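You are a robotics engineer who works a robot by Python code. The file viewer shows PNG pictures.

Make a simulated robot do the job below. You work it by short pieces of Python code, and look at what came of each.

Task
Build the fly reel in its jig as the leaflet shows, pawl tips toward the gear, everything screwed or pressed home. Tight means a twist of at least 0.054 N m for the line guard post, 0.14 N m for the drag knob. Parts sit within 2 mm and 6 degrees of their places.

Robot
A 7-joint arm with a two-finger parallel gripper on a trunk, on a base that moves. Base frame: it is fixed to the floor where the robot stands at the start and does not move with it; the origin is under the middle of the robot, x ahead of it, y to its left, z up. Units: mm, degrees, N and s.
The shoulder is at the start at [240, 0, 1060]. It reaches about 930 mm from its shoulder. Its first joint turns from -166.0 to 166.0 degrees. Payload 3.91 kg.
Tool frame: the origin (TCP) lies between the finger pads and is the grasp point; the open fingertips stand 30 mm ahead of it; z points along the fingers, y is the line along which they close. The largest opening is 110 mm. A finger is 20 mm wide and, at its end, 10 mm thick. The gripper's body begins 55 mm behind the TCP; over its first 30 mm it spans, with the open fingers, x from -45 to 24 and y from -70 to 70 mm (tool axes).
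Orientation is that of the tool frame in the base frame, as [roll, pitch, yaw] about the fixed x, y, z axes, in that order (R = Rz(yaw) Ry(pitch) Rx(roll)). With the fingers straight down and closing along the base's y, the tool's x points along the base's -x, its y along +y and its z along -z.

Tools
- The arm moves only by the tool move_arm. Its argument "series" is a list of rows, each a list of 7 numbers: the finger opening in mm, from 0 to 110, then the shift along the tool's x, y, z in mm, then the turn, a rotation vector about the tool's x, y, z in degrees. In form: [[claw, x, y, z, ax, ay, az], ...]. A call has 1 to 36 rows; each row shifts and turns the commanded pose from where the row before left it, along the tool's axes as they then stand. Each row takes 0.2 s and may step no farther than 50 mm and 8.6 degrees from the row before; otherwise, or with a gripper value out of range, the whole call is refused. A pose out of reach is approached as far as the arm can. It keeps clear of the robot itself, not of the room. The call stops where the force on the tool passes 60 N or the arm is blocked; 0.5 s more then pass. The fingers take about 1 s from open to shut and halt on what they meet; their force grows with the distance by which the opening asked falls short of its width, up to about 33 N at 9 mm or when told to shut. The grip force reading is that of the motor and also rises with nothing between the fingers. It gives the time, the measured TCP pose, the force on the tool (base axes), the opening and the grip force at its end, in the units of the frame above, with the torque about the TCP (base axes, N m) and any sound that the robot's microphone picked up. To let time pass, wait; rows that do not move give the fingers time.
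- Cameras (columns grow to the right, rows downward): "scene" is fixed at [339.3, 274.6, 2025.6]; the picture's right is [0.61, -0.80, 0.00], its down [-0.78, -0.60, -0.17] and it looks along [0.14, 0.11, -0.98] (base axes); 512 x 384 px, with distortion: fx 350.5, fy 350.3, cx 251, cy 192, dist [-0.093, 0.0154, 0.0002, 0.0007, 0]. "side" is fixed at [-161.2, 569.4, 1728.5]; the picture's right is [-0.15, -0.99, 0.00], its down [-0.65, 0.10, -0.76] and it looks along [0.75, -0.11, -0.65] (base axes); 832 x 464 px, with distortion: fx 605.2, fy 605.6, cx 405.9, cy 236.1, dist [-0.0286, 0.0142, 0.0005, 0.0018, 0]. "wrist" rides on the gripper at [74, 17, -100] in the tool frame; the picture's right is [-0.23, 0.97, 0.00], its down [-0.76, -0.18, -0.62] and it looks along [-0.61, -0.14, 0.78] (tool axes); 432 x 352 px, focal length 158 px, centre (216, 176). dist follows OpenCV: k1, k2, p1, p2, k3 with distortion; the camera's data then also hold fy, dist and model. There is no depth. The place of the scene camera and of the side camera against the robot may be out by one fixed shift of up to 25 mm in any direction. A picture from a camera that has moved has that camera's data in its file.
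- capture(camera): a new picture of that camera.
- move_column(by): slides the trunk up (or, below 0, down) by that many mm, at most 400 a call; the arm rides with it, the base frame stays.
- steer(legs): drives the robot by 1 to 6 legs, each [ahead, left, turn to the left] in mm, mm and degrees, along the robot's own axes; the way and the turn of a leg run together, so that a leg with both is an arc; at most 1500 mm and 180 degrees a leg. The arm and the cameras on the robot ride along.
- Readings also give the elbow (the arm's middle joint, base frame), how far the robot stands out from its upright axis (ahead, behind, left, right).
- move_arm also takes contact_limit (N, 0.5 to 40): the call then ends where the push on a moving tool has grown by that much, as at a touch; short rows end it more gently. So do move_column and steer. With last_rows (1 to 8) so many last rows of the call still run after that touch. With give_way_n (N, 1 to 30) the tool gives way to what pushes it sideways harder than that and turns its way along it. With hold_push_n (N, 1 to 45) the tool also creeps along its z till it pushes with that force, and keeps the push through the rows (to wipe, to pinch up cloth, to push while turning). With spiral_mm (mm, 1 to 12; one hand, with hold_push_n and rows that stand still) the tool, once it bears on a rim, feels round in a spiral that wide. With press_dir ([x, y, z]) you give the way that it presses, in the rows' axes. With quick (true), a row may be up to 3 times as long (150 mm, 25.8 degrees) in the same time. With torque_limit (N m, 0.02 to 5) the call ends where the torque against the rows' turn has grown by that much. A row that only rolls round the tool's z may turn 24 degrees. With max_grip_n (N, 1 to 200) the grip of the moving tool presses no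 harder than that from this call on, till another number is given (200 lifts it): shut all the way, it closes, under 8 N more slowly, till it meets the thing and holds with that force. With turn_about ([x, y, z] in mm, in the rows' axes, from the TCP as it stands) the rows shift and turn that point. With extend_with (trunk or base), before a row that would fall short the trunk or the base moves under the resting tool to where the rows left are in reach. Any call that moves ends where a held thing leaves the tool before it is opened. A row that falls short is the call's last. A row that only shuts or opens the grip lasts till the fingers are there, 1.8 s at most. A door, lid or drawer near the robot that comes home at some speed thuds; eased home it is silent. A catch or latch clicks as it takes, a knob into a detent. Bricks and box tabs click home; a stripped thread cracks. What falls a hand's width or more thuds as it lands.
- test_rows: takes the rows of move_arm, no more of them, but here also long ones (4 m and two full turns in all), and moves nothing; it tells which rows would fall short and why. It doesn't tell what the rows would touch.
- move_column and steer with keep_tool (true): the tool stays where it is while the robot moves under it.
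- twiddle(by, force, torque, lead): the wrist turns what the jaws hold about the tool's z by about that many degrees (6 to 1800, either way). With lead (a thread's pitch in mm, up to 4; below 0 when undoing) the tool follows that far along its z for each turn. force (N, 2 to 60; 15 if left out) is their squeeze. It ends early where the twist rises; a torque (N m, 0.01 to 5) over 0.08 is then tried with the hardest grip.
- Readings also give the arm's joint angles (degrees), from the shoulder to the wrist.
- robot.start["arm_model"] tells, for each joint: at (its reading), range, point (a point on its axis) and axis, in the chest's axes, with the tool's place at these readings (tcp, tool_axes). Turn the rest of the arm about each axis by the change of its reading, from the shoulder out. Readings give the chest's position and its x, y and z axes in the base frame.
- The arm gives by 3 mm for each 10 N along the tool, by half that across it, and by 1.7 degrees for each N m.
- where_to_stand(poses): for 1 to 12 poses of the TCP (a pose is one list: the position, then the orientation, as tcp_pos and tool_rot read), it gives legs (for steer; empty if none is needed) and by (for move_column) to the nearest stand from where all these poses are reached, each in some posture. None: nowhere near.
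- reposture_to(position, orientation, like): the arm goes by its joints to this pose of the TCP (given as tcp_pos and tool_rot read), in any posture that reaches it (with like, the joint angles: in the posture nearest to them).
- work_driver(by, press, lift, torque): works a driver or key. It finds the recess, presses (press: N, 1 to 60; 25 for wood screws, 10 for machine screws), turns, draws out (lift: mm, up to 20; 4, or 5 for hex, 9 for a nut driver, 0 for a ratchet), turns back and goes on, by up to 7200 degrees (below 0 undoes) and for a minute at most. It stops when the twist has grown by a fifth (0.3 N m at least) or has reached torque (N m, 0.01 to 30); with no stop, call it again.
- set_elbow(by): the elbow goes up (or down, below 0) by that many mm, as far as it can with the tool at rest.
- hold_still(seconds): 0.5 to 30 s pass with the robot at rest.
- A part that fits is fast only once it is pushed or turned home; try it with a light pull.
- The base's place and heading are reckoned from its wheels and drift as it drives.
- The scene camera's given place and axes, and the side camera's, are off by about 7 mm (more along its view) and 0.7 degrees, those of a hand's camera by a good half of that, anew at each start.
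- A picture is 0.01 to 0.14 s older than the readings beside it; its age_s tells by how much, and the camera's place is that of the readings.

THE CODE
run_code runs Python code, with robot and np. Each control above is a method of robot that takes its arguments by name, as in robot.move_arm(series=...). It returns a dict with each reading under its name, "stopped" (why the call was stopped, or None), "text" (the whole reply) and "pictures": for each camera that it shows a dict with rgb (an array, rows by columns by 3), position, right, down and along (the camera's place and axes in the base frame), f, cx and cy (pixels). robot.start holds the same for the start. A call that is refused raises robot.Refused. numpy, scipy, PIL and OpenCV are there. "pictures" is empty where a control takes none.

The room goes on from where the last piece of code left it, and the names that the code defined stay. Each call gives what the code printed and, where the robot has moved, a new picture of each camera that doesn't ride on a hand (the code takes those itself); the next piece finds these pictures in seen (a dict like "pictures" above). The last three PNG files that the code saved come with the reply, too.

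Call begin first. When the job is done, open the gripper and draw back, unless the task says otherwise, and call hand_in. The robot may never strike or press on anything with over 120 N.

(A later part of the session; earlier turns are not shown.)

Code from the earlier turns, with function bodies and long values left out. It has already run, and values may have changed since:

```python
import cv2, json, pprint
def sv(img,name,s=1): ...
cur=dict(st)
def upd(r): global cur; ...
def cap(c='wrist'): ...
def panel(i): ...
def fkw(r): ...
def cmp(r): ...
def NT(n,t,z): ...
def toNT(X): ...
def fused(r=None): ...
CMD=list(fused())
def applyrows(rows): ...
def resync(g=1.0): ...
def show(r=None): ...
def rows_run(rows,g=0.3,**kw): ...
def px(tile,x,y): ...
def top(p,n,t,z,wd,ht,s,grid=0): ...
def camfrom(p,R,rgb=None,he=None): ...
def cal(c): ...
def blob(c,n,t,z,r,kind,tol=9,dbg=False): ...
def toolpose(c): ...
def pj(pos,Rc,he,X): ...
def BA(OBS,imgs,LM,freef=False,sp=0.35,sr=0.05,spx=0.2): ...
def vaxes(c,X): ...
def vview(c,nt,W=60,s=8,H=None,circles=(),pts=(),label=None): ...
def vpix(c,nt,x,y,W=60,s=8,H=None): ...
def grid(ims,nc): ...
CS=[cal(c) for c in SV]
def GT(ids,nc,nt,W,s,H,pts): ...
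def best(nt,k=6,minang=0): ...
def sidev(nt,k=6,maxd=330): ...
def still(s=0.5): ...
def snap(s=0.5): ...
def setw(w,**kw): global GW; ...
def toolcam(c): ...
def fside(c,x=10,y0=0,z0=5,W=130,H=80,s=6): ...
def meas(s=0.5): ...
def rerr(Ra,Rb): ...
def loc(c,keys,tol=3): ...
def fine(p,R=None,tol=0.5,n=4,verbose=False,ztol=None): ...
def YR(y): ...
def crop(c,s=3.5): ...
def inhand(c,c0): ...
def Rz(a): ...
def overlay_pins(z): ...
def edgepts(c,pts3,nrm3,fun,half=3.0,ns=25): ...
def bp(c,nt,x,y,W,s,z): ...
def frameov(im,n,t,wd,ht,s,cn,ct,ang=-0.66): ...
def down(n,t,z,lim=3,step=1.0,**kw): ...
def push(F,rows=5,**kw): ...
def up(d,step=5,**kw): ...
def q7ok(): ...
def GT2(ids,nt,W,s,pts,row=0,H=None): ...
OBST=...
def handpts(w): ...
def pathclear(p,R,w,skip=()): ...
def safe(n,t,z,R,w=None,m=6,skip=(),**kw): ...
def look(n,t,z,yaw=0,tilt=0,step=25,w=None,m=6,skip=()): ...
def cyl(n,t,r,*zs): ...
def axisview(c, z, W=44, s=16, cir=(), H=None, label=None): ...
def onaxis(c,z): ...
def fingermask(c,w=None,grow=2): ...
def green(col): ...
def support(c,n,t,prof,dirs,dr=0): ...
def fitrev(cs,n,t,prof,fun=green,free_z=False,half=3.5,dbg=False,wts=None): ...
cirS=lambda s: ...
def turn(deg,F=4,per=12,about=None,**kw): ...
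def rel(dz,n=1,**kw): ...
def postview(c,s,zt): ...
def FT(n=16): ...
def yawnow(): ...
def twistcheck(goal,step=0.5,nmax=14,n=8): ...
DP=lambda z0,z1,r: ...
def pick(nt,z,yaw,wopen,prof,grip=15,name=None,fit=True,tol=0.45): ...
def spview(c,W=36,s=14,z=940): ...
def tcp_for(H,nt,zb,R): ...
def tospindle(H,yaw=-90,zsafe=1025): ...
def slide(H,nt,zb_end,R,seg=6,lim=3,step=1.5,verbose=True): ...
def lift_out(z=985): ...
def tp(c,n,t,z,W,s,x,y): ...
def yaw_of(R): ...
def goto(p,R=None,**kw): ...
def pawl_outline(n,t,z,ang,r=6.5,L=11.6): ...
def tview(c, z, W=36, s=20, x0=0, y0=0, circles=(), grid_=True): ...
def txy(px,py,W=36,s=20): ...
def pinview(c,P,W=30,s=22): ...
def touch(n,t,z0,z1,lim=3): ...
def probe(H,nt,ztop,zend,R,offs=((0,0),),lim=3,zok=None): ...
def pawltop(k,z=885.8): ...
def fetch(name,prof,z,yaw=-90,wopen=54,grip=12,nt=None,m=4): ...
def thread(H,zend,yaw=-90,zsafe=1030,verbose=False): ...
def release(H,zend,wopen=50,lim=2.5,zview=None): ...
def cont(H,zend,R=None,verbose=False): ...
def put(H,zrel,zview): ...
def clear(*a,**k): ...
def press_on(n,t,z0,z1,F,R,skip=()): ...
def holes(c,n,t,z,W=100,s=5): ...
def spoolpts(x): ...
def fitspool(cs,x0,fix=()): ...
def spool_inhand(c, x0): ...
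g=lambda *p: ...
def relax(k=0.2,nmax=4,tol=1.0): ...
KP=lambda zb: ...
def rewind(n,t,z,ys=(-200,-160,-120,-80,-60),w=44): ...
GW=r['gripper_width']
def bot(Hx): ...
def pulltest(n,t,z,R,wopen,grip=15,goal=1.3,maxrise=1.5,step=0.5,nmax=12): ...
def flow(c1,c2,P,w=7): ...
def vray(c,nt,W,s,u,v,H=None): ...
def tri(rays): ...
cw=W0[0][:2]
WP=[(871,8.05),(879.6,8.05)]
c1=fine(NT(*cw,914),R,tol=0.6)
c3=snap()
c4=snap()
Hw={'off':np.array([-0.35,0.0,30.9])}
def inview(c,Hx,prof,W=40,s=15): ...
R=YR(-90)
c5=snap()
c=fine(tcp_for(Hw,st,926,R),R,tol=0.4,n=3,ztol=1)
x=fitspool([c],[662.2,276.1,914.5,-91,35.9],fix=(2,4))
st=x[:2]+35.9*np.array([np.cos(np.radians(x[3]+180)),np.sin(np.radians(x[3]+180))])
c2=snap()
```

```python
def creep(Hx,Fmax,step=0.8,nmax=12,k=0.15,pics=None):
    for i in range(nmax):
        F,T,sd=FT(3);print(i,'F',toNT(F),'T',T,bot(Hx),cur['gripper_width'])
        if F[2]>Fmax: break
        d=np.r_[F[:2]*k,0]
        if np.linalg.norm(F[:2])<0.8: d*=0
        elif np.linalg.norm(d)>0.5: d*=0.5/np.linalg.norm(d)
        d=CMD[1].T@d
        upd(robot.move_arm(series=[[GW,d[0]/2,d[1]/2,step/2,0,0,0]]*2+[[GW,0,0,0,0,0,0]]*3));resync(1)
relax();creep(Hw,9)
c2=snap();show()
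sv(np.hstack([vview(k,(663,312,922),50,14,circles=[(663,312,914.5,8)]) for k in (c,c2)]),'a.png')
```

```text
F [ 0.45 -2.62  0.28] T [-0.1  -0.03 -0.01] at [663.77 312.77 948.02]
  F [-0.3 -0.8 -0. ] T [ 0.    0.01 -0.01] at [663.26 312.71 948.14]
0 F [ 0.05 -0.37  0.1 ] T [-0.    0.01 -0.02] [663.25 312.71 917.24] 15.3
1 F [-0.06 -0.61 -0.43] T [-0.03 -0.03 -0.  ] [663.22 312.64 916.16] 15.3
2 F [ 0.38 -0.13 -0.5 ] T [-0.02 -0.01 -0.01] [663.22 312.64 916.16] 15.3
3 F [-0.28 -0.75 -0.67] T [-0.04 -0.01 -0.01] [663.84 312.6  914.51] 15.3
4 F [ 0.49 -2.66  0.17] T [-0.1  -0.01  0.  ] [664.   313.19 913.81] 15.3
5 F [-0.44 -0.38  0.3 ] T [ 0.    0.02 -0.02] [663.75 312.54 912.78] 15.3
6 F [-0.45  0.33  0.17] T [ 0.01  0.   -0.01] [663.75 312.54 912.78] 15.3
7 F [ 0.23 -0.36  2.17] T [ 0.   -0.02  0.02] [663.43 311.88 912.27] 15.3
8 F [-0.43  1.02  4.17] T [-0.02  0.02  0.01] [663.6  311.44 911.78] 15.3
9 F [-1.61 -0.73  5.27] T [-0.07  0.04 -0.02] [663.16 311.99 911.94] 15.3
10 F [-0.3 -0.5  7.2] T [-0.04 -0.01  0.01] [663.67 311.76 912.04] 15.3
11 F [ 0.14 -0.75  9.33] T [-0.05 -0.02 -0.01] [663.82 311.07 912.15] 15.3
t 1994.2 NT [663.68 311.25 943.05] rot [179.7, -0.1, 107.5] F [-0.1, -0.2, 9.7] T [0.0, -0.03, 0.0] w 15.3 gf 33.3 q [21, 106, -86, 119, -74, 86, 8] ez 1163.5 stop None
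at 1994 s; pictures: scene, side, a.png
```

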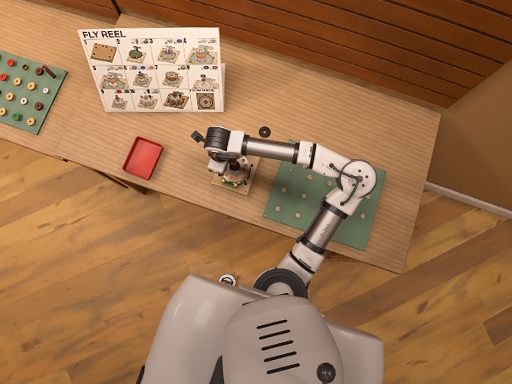

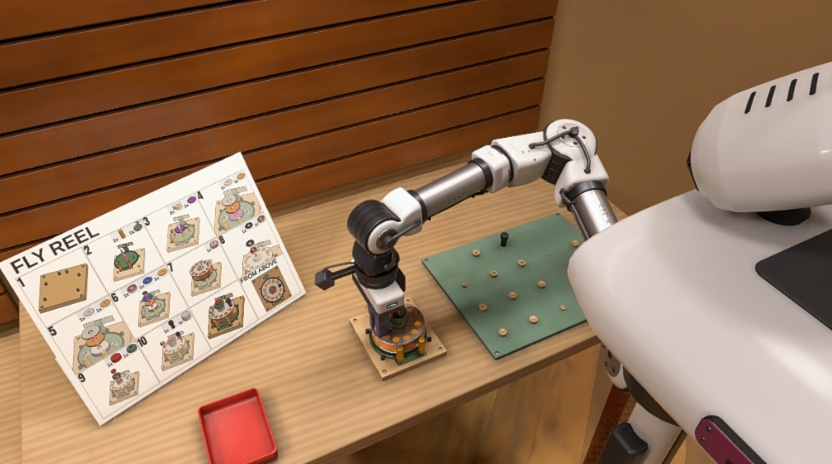

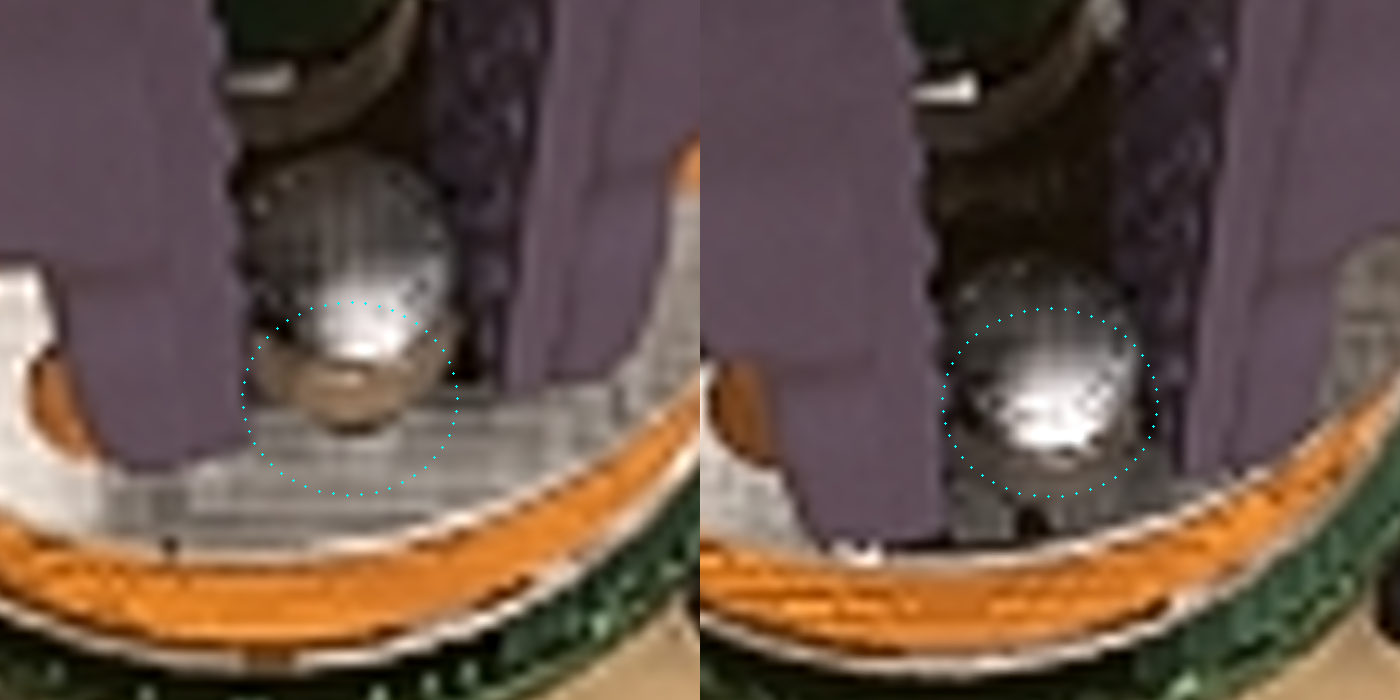

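```python
for i in range(6):
    rel(1.0);F=FT(3)[0];print(F,bot(Hw))
    if F[2]<0.8: break
cH=snap()
setw(26);cO=snap();lift_out(1000)
ids=[look(663.5,290,992,y,w=100) for y in (-90,-180,0)]
x=fitspool([CS[i] for i in ids],[663,276,914.3,-91,35.95])
st=x[:2]+35.9*np.array([np.cos(np.radians(x[3]+180)),np.sin(np.radians(x[3]+180))]);print(st)
sv(np.hstack([vview(CS[i],(*st,920),45,13,circles=[(*st,914.5,8.05),(*st,923.1,8.05)]) for i in ids]),'a.png')
sv(np.hstack([vview(CS[i],(*st,920),45,13) for i in ids]),'b.png')
sv(np.hstack([vview(k,(*st,920),70,10,circles=[(*st,914.5,8.05),(*x[:2],914.5,48)]) for k in (c2,cH,cO)]),'c.png')
```

```text
t 1995.1 NT [663.31 311.21 942.8 ] rot [179.7, -0.1, 107.6] F [-0.3, -0.9, 7.1] T [-0.06, -0.02, -0.03] w 15.3 gf 33.3 q [21, 106, -86, 119, -74, 86, 8] ez 1163.5 stop None
   mean F [0.27, -0.32, 7.02]
[-0.3  -0.27  7.43] [663.45 311.02 911.9 ]
t 1997.1 NT [663.38 311.24 942.77] rot [179.7, -0.1, 107.6] F [0.0, -0.7, 4.6] T [-0.01, -0.02, -0.02] w 15.3 gf 32.6 q [21, 106, -86, 119, -74, 86, 8] ez 1163.5 stop None
   mean F [0.25, 0.03, 5.08]
[0.47 0.03 5.37] [663.52 311.05 911.87]
t 1999.1 NT [663.77 310.72 942.81] rot [179.8, -0.2, 107.6] F [-0.5, 2.1, 0.0] T [-0.01, -0.01, 0.0] w 15.3 gf 32.9 q [21, 106, -85, 119, -74, 86, 8] ez 1163.3 stop None
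   mean F [-0.6, 0.94, 0.89]
[-0.43  1.3  -0.03] [663.84 310.44 911.98]
345 (663.5, 290, 992, -90) [ 25. 109. -79. 119. -68.  90.   5.] 1182.2
346 (663.5, 290, 992, -180) [ 25. 108. -78. 119. -69.  91.  96.] 1174.5
347 (663.5, 290, 992, 0) [ 23. 100. -74. 119. -74.  99. -81.] 1131.6
spool [663.37 274.83 914.63 -90.95  35.76] [9, 6, 8] rms 0.34
[663.96 310.73]
at 2018 s; pictures: scene, side, a.png, b.png
```

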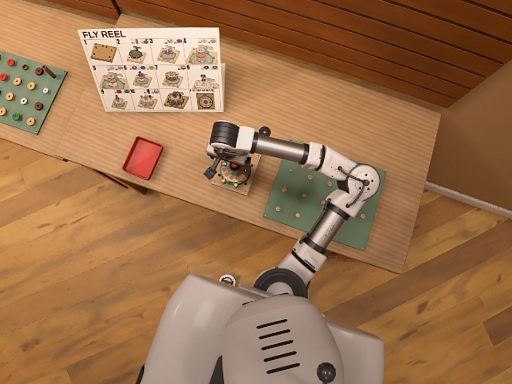

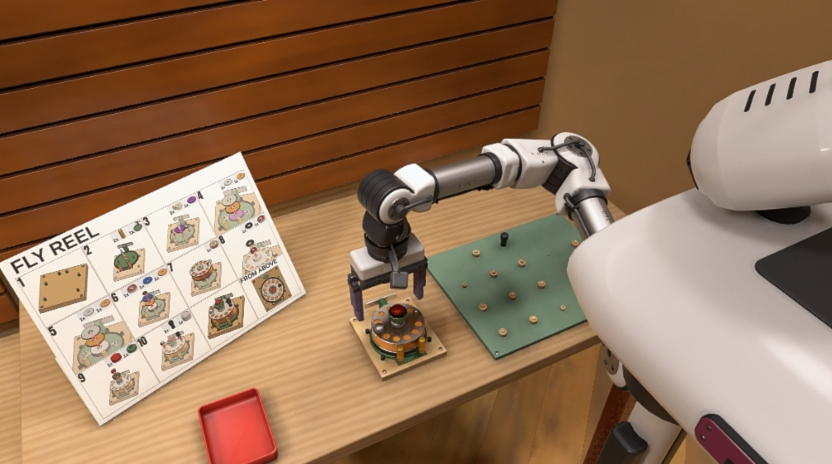

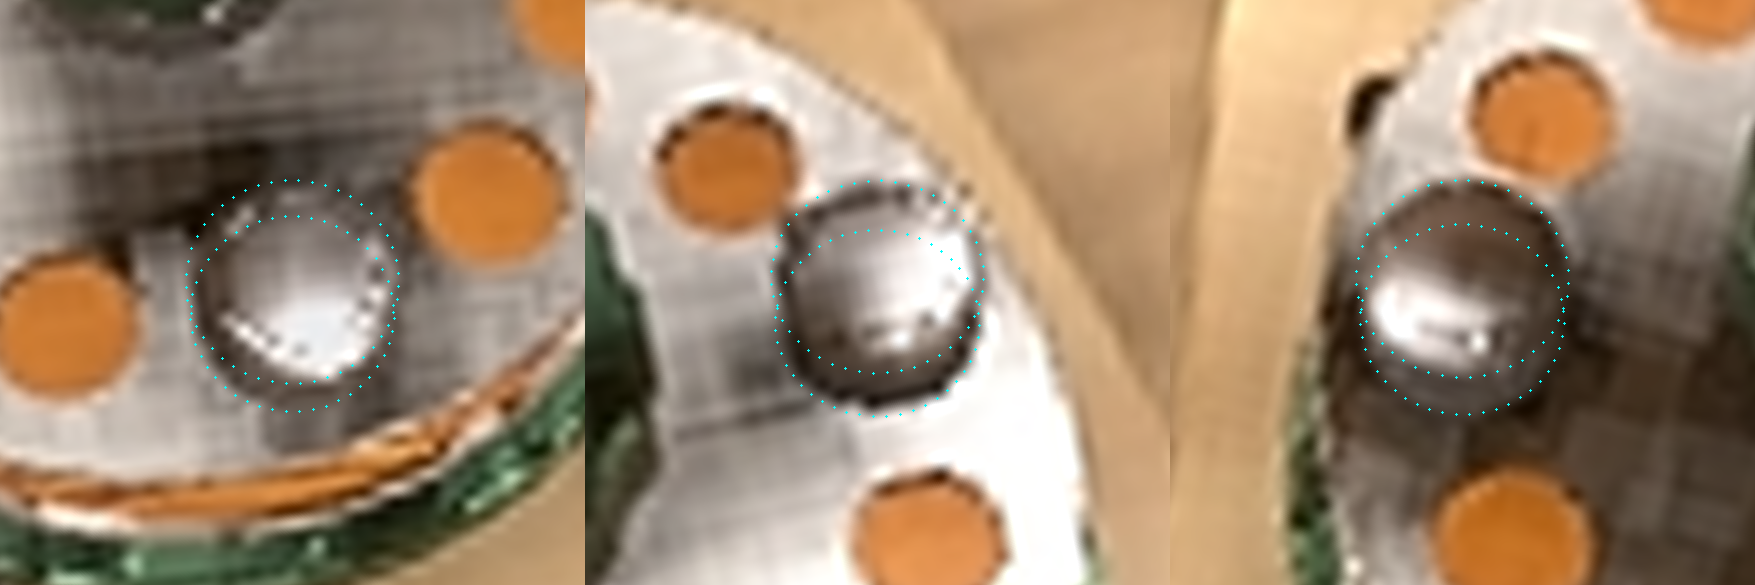

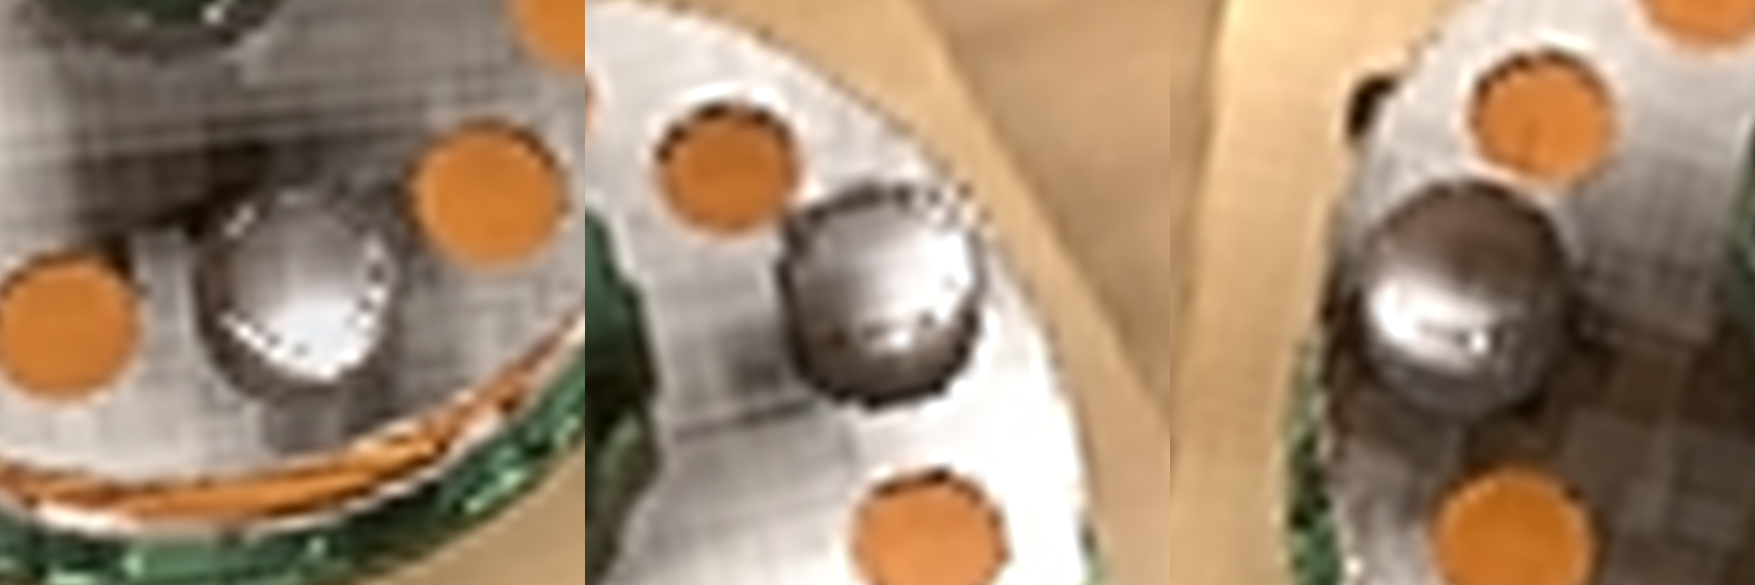

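View c.png

```text
The path c.png is not an absolute path, it should start with `/`. Maybe you meant /c.png?
```

```python
import os;print(os.getcwd())
sv(np.hstack([vview(k,(663.5,295,914.5),110,5.5,circles=[(*st,914.5,8.05),(*x[:2],914.5,48)]) for k in (c2,cH,cO)]),'a.png')
for k in (c2,cH,cO): print(toNT(k['tp']));fitspool([k],[663,276,914.3,-91,35.95],fix=(4,))
```

```text
/workdir/runs/start0
[663.82 311.34 943.2 ]
spool [663.1  278.61 918.25 -91.54  35.95] [2] rms 0.0
[663.75 310.77 942.99]
spool [663.17 277.57 917.65 -90.94  35.95] [2] rms 0.0
[663.8  310.76 943.03]
spool [672.39 274.59 911.92 -85.94  35.95] [1] rms 0.0
at 2018 s; pictures: a.png
```

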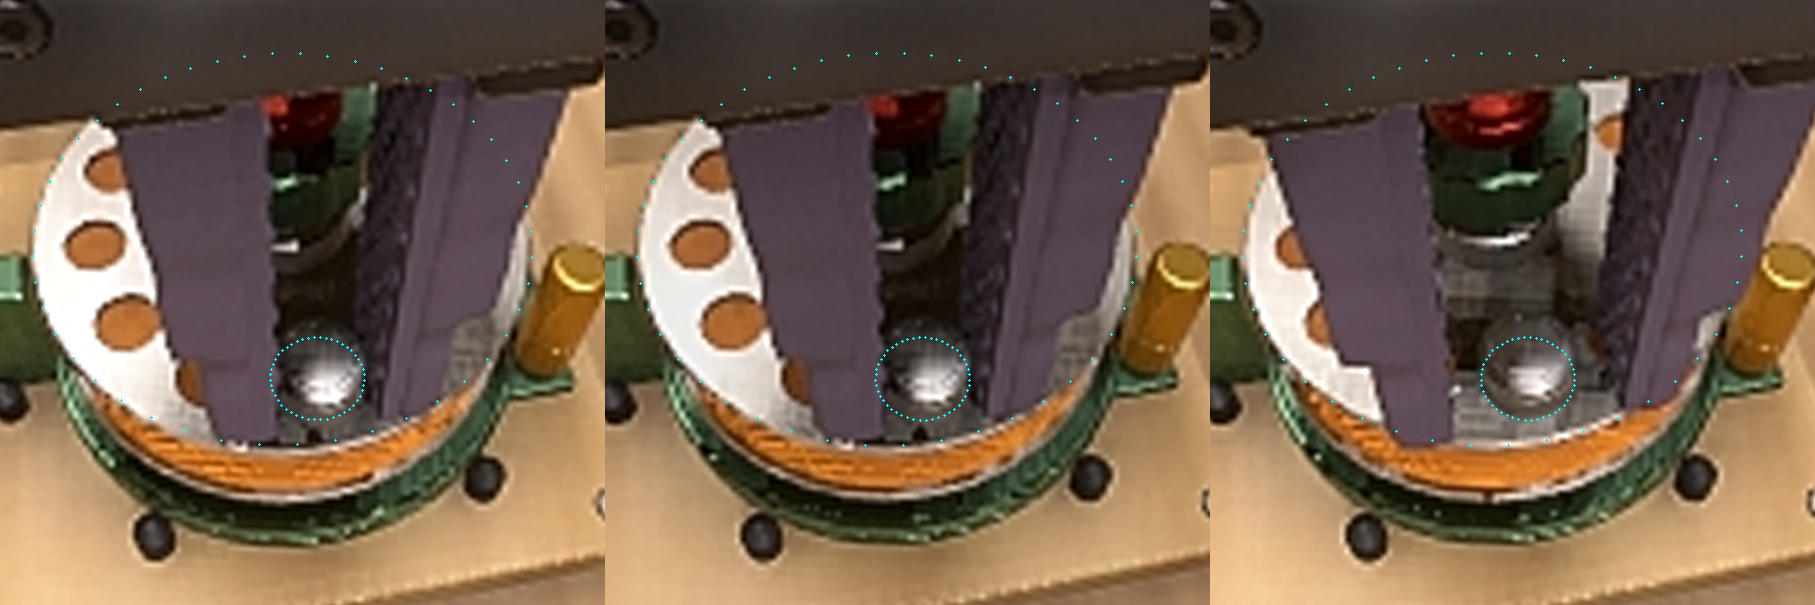

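```python
R=YR(-90);OBST['knob']=(*x[:2],17.5,944);OBST['red']=(*x[:2],11,953);OBST['cw']=(*st,8,925)
safe(st[0],st[1]+0.5,995,R,w=40);setw(0,max_grip_n=15)
print(clear(NT(st[0],st[1]+0.5,953,),R,0,skip=('cw','pinB')))
down(st[0],st[1]+0.5,962,step=3,lim=3,quiet=True);assert not cur['stopped']
out=press_on(st[0],st[1]+0.3,958.5,948,(4,10,16,22,4),R);print(np.array(out)-29.3)
```

```text
(7.0, 'spool')
fine 2 err [ 0.35 -0.5  -0.16] [ 0.03 -0.25  0.34] img 348
t 2032.3 NT [663.52 311.06 952.57] rot [179.8, 0.2, 108.0] F [-0.1, -1.4, 0.3] T [0.0, -0.03, -0.03] w 0.0 gf 25.6 q [21, 106, -84, 119, -73, 87, 8] ez 1164.0 stop stopped in row 15: the force on the tool changed by as much as was asked; the commanded pose now lies on the row's line, as far along as the tool got
t 2033.6 NT [663.31 311.13 952.54] rot [179.6, 0.0, 107.9] F [-0.5, 0.6, 4.0] T [0.01, -0.02, 0.02] w 0.0 gf 25.5 q [21, 106, -84, 119, -73, 87, 8] ez 1162.5 stop None
t 2035.0 NT [663.19 311.15 952.6 ] rot [179.5, 0.0, 107.9] F [1.1, -0.4, 8.6] T [-0.02, -0.01, 0.03] w 0.0 gf 25.7 q [21, 106, -84, 119, -73, 87, 8] ez 1167.2 stop None
t 2036.4 NT [662.66 310.9  951.51] rot [179.4, 0.1, 108.0] F [1.0, -0.9, 13.2] T [-0.05, -0.04, -0.02] w 0.0 gf 25.2 q [21, 106, -84, 119, -73, 87, 8] ez 1167.2 stop None
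t 2037.8 NT [662.83 311.08 951.58] rot [179.6, -0.2, 107.9] F [1.1, -0.9, 21.1] T [-0.1, -0.04, 0.03] w 0.0 gf 25.6 q [22, 106, -84, 119, -73, 87, 8] ez 1164.1 stop None
t 2039.2 NT [662.99 310.76 951.85] rot [179.9, -0.4, 107.9] F [0.3, 0.5, 4.4] T [-0.02, 0.02, 0.03] w 0.0 gf 25.5 q [22, 106, -84, 119, -73, 87, 8] ez 1167.0 stop None
t 2040.6 NT [663.59 310.04 952.58] rot [179.9, -0.4, 108.0] F [-0.2, 0.8, 0.4] T [-0.01, 0.01, -0.01] w 0.0 gf 25.8 q [22, 106, -84, 119, -73, 87, 8] ez 1162.9 stop None
   mean F [0.02, -0.36, 0.3]
[923.24 923.3  922.21 922.28 922.55]
at 2041 s; pictures: scene, side
```

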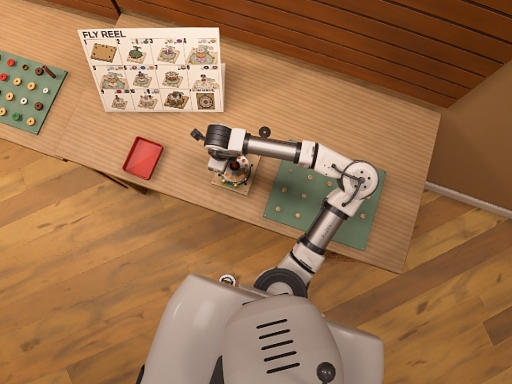

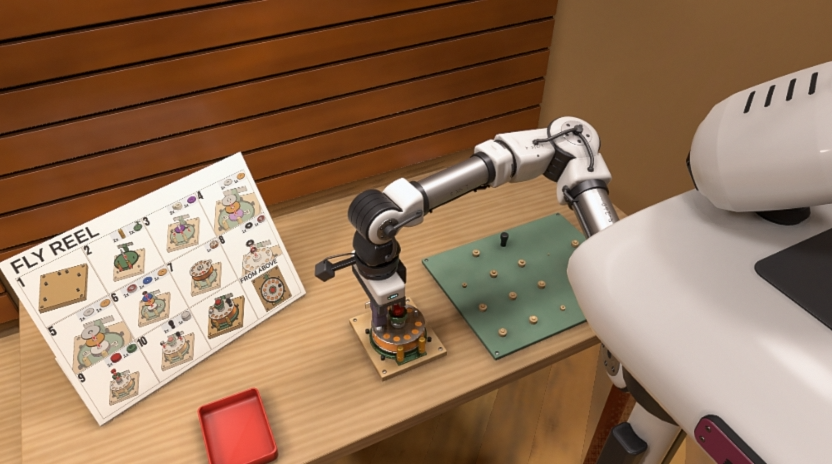

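```python
out=press_on(663.4,310.6,956.5,948,(4,16,26,4),R);print(np.array(out)-29.3)
c=snap();up(25,step=8);setw(60);c=snap()
x=fitspool([c],[663,276,914.3,-91,35.95],fix=(2,4));fitspool([c],[663,276,914.3,-91,35.95],fix=(4,))
st=x[:2]+35.9*np.array([np.cos(np.radians(x[3]+180)),np.sin(np.radians(x[3]+180))]);print(st)
sv(np.hstack([vview(c,(*st,920),45,13,circles=[(*st,914.5,8.05),(*st,923.1,8.05)]),vview(c,(663.5,285,914.5),130,4.5,circles=[(*x[:2],914.5,48)])]),'a.png')
```

```text
fine 2 err [ 0.25 -0.14 -0.18] [-0.09 -0.24 -0.21] img 349
t 2047.2 NT [662.39 309.7  951.99] rot [179.8, 0.1, 107.4] F [0.2, 0.7, 0.9] T [0.01, 0.02, 0.01] w 0.0 gf 25.6 q [22, 107, -84, 119, -73, 87, 8] ez 1165.8 stop stopped in row 11: the force on the tool changed by as much as was asked; the commanded pose now lies on the row's line, as far along as the tool got
t 2048.5 NT [662.45 309.71 952.06] rot [179.7, 0.1, 107.4] F [0.1, 0.3, 5.1] T [-0.03, 0.0, -0.03] w 0.0 gf 25.8 q [22, 107, -84, 119, -73, 87, 8] ez 1165.3 stop None
t 2049.9 NT [661.65 310.51 951.84] rot [179.5, 0.1, 107.5] F [0.5, -1.4, 16.7] T [-0.08, -0.06, -0.01] w 0.0 gf 25.5 q [22, 107, -84, 119, -73, 87, 8] ez 1165.3 stop None
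t 2051.3 NT [662.08 310.18 951.59] rot [179.4, 0.1, 107.5] F [0.9, -1.3, 25.4] T [-0.11, -0.05, 0.0] w 0.0 gf 25.5 q [21, 107, -84, 119, -73, 87, 8] ez 1165.3 stop None
t 2052.7 NT [662.07 310.17 952.15] rot [179.7, 0.2, 107.6] F [0.7, -0.3, 4.2] T [-0.05, -0.03, 0.0] w 0.0 gf 26.4 q [22, 107, -84, 119, -73, 87, 8] ez 1169.8 stop None
t 2054.0 NT [662.41 309.84 952.37] rot [179.8, 0.2, 107.6] F [0.0, -0.4, 0.4] T [0.0, -0.04, 0.01] w 0.0 gf 26.3 q [22, 107, -84, 119, -73, 87, 8] ez 1169.8 stop None
   mean F [-0.12, 0.18, 0.27]
[922.76 922.54 922.29 922.85]
spool [662.92 275.49 914.3  -90.03  35.95] [6] rms 0.06
spool [662.9  275.4  914.13 -90.03  35.95] [6] rms 0.06
[662.94 311.39]
at 2058 s; pictures: scene, side, a.png
```

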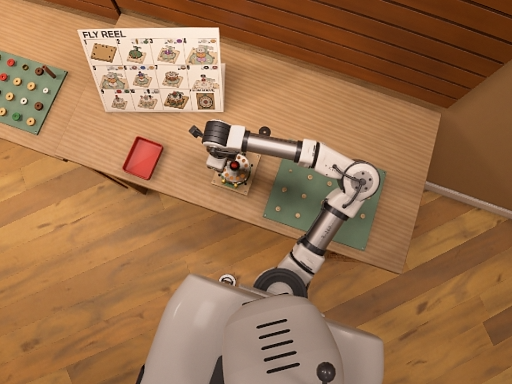

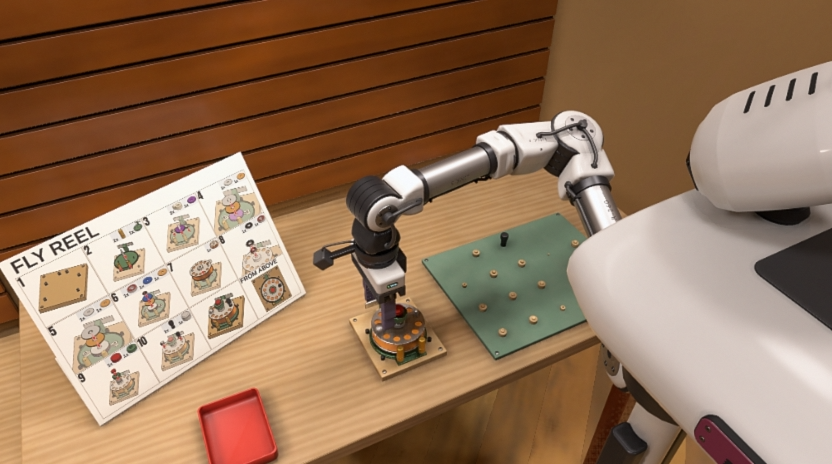

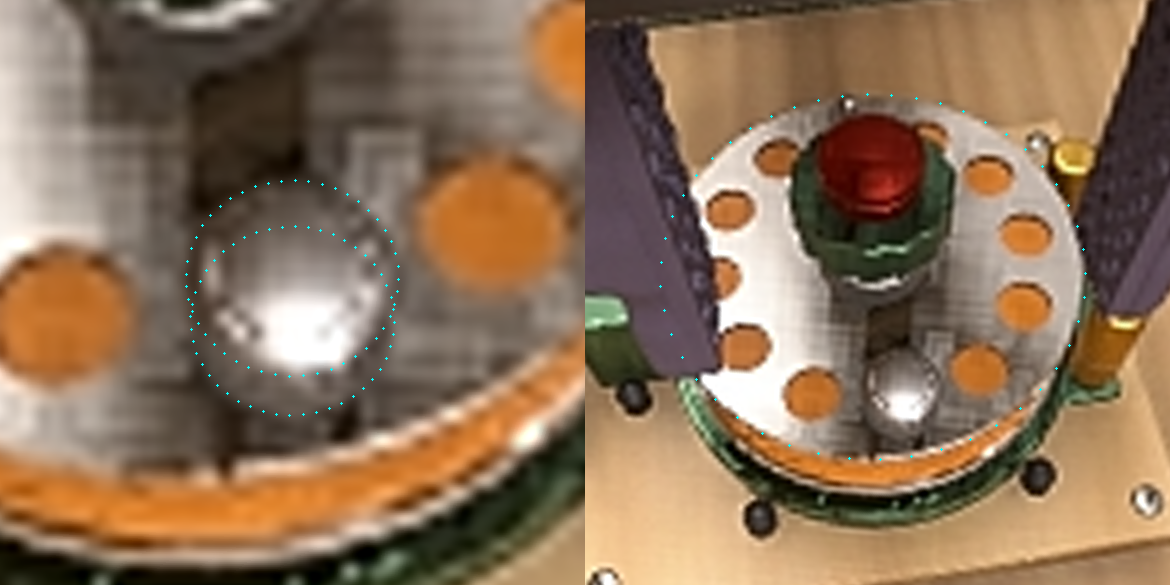

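```python
safe(*st,975,R,w=28)
def pulltest2(n,t,z,R,wopen,P,grip=15,maxrise=1.6,step=0.5,nmax=10,goal=2.5):
    setw(wopen);down(n,t,z+1,step=3,lim=3,quiet=True)
    if cur['stopped']: raise Exception('touch')
    fine(NT(n,t,z),R,tol=0.5,ztol=0.8,n=3)
    F0,_,_=FT(10)
    setw(0,max_grip_n=grip);F,T,_=FT(6);print('gripped',cur['gripper_width'],F-F0);c0=snap();z0=toNT(c0['tp'])[2]
    for i in range(nmax):
        upd(robot.move_arm(series=[[GW,0,0,-step,0,0,0]]+[[GW,0,0,0,0,0,0]]*2));resync(1)
        F,T,_=FT(8);dz=toNT(fused()[0])[2]-z0;print('  ',i,'rise %.2f'%dz,F-F0)
        if F[2]-F0[2]<-goal or dz>maxrise: break
    c1=snap();print('F up',FT(16)[0]-F0)
    for i in range(12):
        upd(robot.move_arm(series=[[GW,0,0,step,0,0,0]]+[[GW,0,0,0,0,0,0]]*2));resync(1)
        F,T,_=FT(8);dz=toNT(fused()[0])[2]-z0;print('  down',i,'rise %.2f'%dz,F-F0)
        if F[2]-F0[2]>0.8: break
    c2=snap()
    for a,b in ((c0,c1),(c1,c2)):
        f,pr=flow(a,b,P,5);print(toNT(b['tp']-a['tp']));print(np.c_[f,pr])
    return c0,c1,c2
P=np.array([NT(x[0]+36*np.cos(a),x[1]+36*np.sin(a),914.3) for a in np.radians([0,30])]+[NT(x[0],x[1]+48,914.3),NT(x[0]+15,x[1]+45.5,914.3),NT(x[0],x[1]+48,900),NT(x[0],x[1]+10.5,948),NT(610.5,296.5,915)])
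cs=pulltest2(*st,945.6,R,28,P)
sv(np.hstack([cv2.resize(k['rgb'][90:240,140:290],None,fx=4,fy=4,interpolation=cv2.INTER_CUBIC) for k in cs]),'a.png')
```

```text
fine 3 err [-0.76  0.32  0.  ] [-0.29 -0.12 -0.29] img 352
gripped 15.5 [-0.13  0.32  0.28]
   0 rise -0.15 [0.14 0.04 0.08]
   1 rise 0.82 [0.05 0.45 0.2 ]
   2 rise 1.14 [ 0.09  0.54 -0.24]
   3 rise 1.14 [ 0.14  0.28 -0.  ]
   4 rise 1.85 [-0.81  0.96 -0.94]
F up [-0.72  1.03 -1.26]
  down 0 rise 0.62 [ 0.22 -0.3  -0.44]
  down 1 rise 0.61 [-0.07 -0.67 -0.44]
  down 2 rise 0.61 [ 0.03 -0.38 -0.28]
  down 3 rise -0.21 [-0.07  0.7   0.31]
  down 4 rise -0.21 [-0.04  0.34  0.21]
  down 5 rise -1.32 [ 0.23 -0.34  0.36]
  down 6 rise -1.15 [-0.07  0.29  1.59]
[ 0.47 -0.16  1.9 ]
[[-0.15 -1.61 -0.82 -1.1 ]
 [-0.13 -1.1  -0.83 -1.05]
 [12.16 -2.68 -0.55 -0.92]
 [ 0.43 -0.55 -0.73 -0.92]
 [ 2.22 -1.87 -0.5  -0.78]
 [-0.18  1.17 -0.64 -1.54]
 [ 0.4  -1.35 -0.05 -1.07]]
[-0.61  0.75 -3.15]
[[ 1.42  1.46  1.24  2.2 ]
 [ 0.57  0.75  1.27  2.18]
 [ 0.21 -0.06  0.85  2.07]
 [-0.35 -0.13  1.11  2.07]
 [-1.49  2.78  0.79  1.81]
 [-0.24  0.44  1.    2.98]
 [ 0.52  2.34  0.15  2.18]]
at 2118 s; pictures: scene, side, a.png
```

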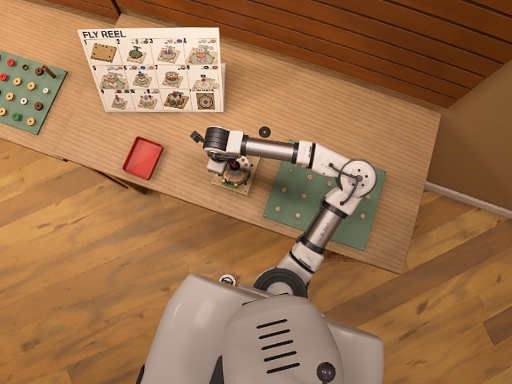

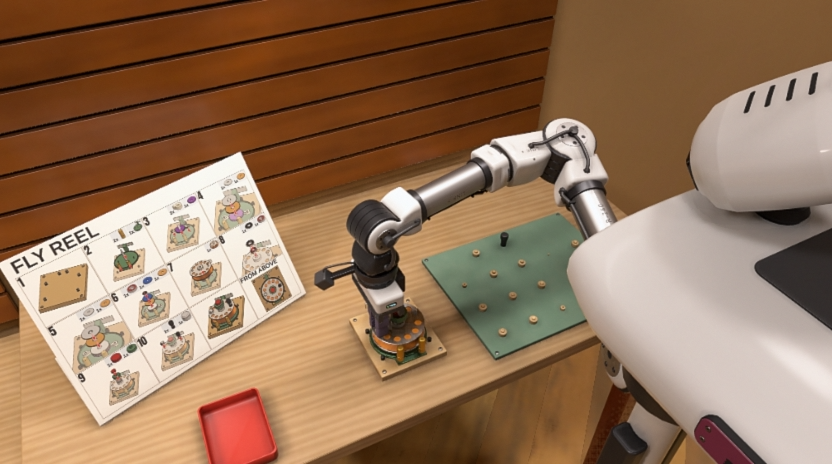

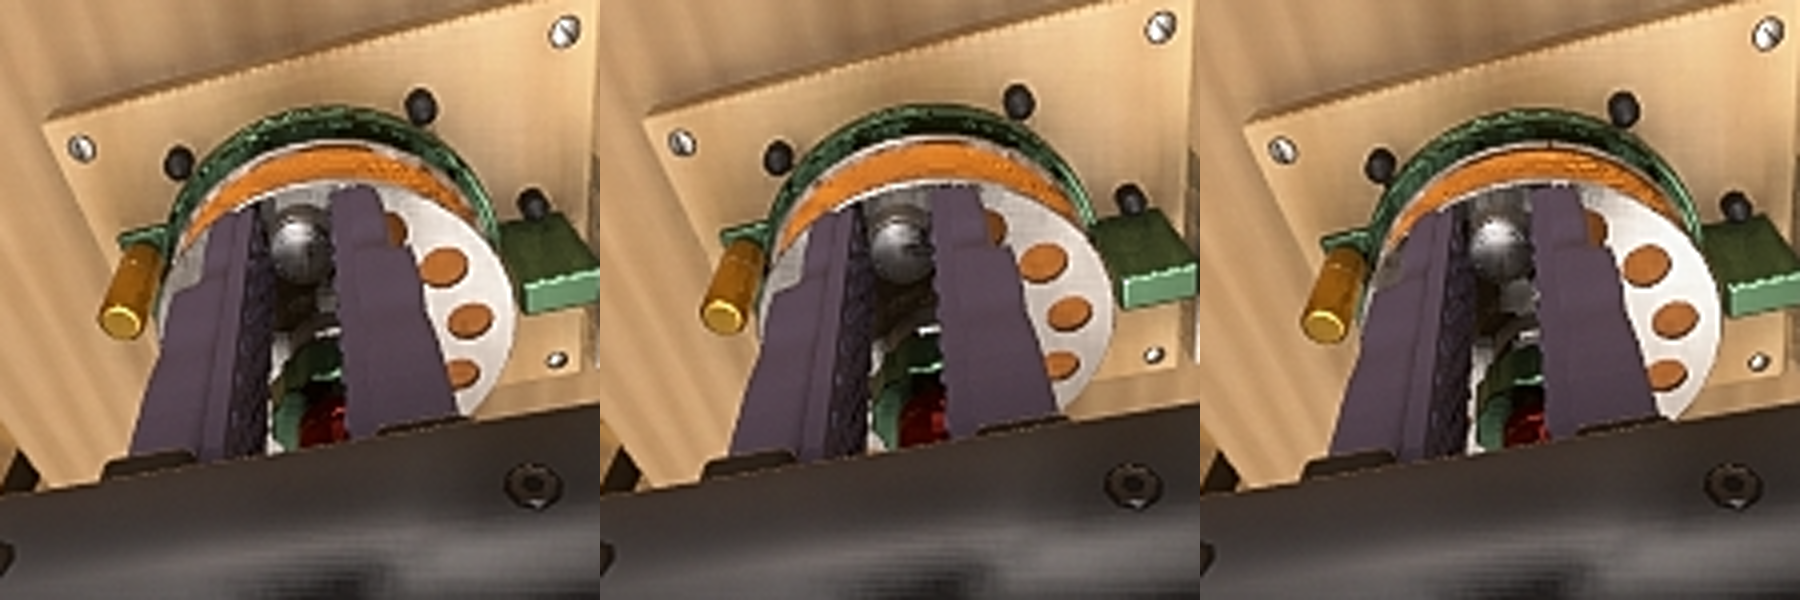

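```python
rel(1.2);print(FT(4)[0],toNT(fused()[0]));setw(28);lift_out(1010)
safe(785,-34,1010,YR(-90),w=60)
idsH=[look(785,-34,955,y,w=70) for y in (-90,-180,0)]
HP=[(871,6),(904,8.5)]
sv(np.hstack([vview(CS[i],(785,-34,888),50,12,circles=[(785,-34,z_,r_) for z_,r_ in HP]) for i in idsH]),'a.png')
sv(np.hstack([vview(CS[i],(785,-34,888),50,12) for i in idsH]),'b.png')
```

```text
t 2118.9 NT [661.78 312.59 945.97] rot [179.6, 0.2, 107.5] F [-0.2, -0.5, -0.2] T [0.0, 0.05, -0.02] w 15.5 gf 12.7 q [21, 107, -85, 119, -74, 86, 9] ez 1165.6 stop None
   mean F [-0.15, -0.35, -0.21]
[-0.05 -0.27 -0.13] [661.78 312.59 945.97]
356 (785, -34, 955, -90) [ 66.  98. -80. 112. -79.  96. -44.] 1115.0
357 (785, -34, 955, -180) [ 67. 106. -85. 112. -74.  89.  45.] 1159.6
358 (785, -34, 955, 0) [  66.   96.  -78.  112.  -80.   98. -133.] 1098.2
at 2140 s; pictures: scene, side, a.png, b.png
```

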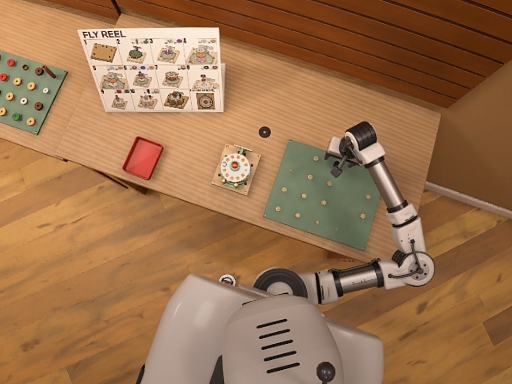

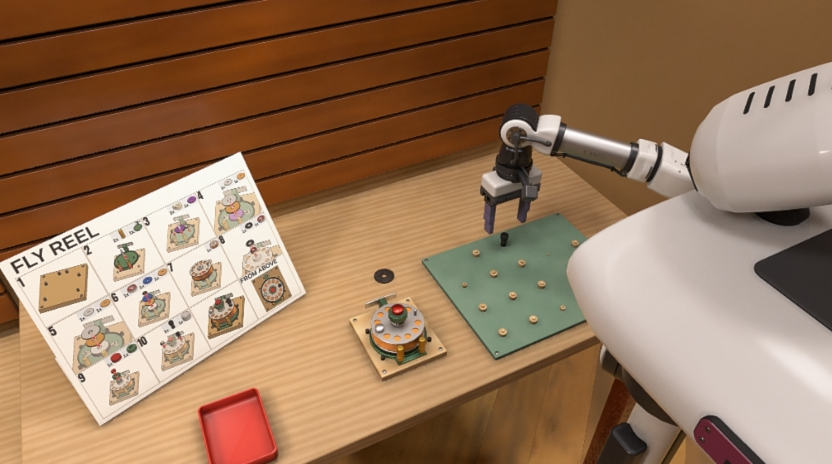

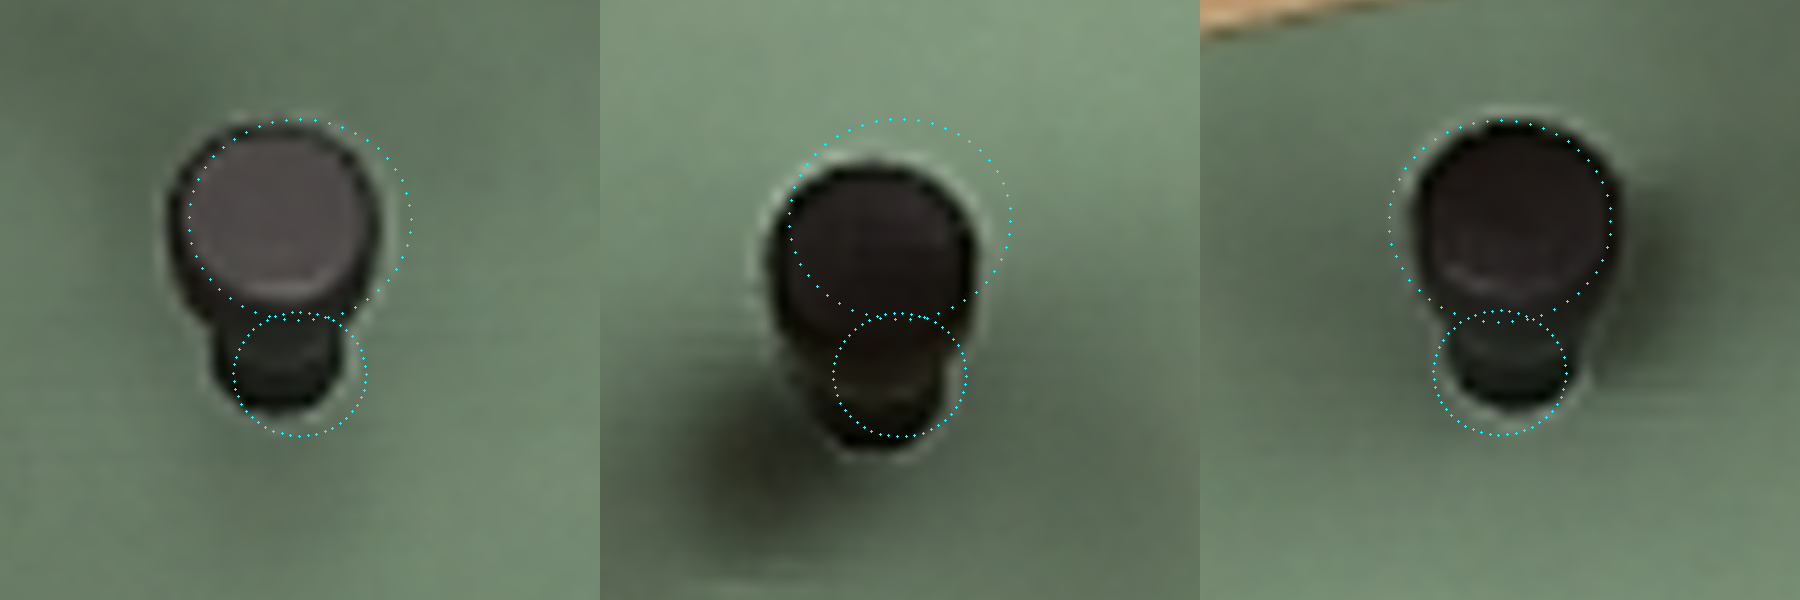

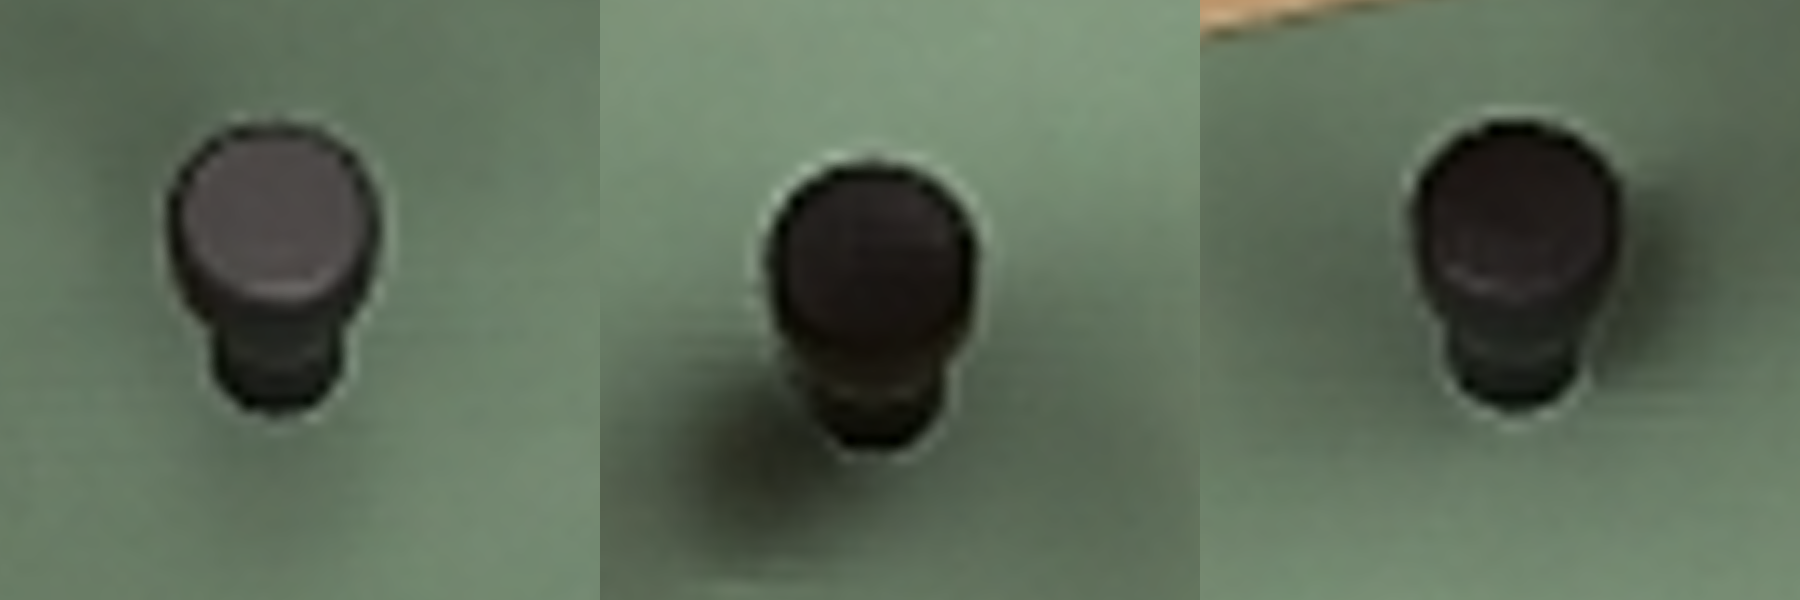

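```python
def tri3(rays):
    A=sum(np.eye(3)-np.outer(d,d) for o,d in rays);b=sum((np.eye(3)-np.outer(d,d))@o for o,d in rays);X=np.linalg.solve(A,b)
    return toNT(X),[float(np.linalg.norm(np.cross(X-o,d)).round(2)) for o,d in rays]
Ht=tri3([vray(CS[i],(785,-34,888),50,12,u,v) for i,(u,v) in zip(idsH,[(274,212),(272,252),(316,210)])]);print(Ht)
hd=Ht[0][:2];OBST['handle']=(*hd,9,906)
j1=look(hd[0]-55,hd[1]-5,925,0,w=100)
j2=look(hd[0]-55,hd[1]-5,960,0,w=100)
HP=[(871,5.8),(885,5.8),(895,8.2),(Ht[0][2],8)]
sv(np.hstack([vview(CS[j1],(*hd,888),50,14,circles=[(*hd,z_,r_) for z_,r_ in HP]),vview(CS[j1],(*hd,888),50,14)]),'a.png')
```

```text
(array([786.47, -36.09, 901.56]), [0.05, 0.41, 0.39])
359 (np.float64(731.4663655008459), np.float64(-41.0908489749956), 925, 0) [  74.   93.  -80.  123.  -82.   96. -130.] 1086.6
360 (np.float64(731.4663655008459), np.float64(-41.0908489749956), 960, 0) [  74.   96.  -76.  122.  -78.   99. -130.] 1104.8
at 2144 s; pictures: scene, side, a.png
```

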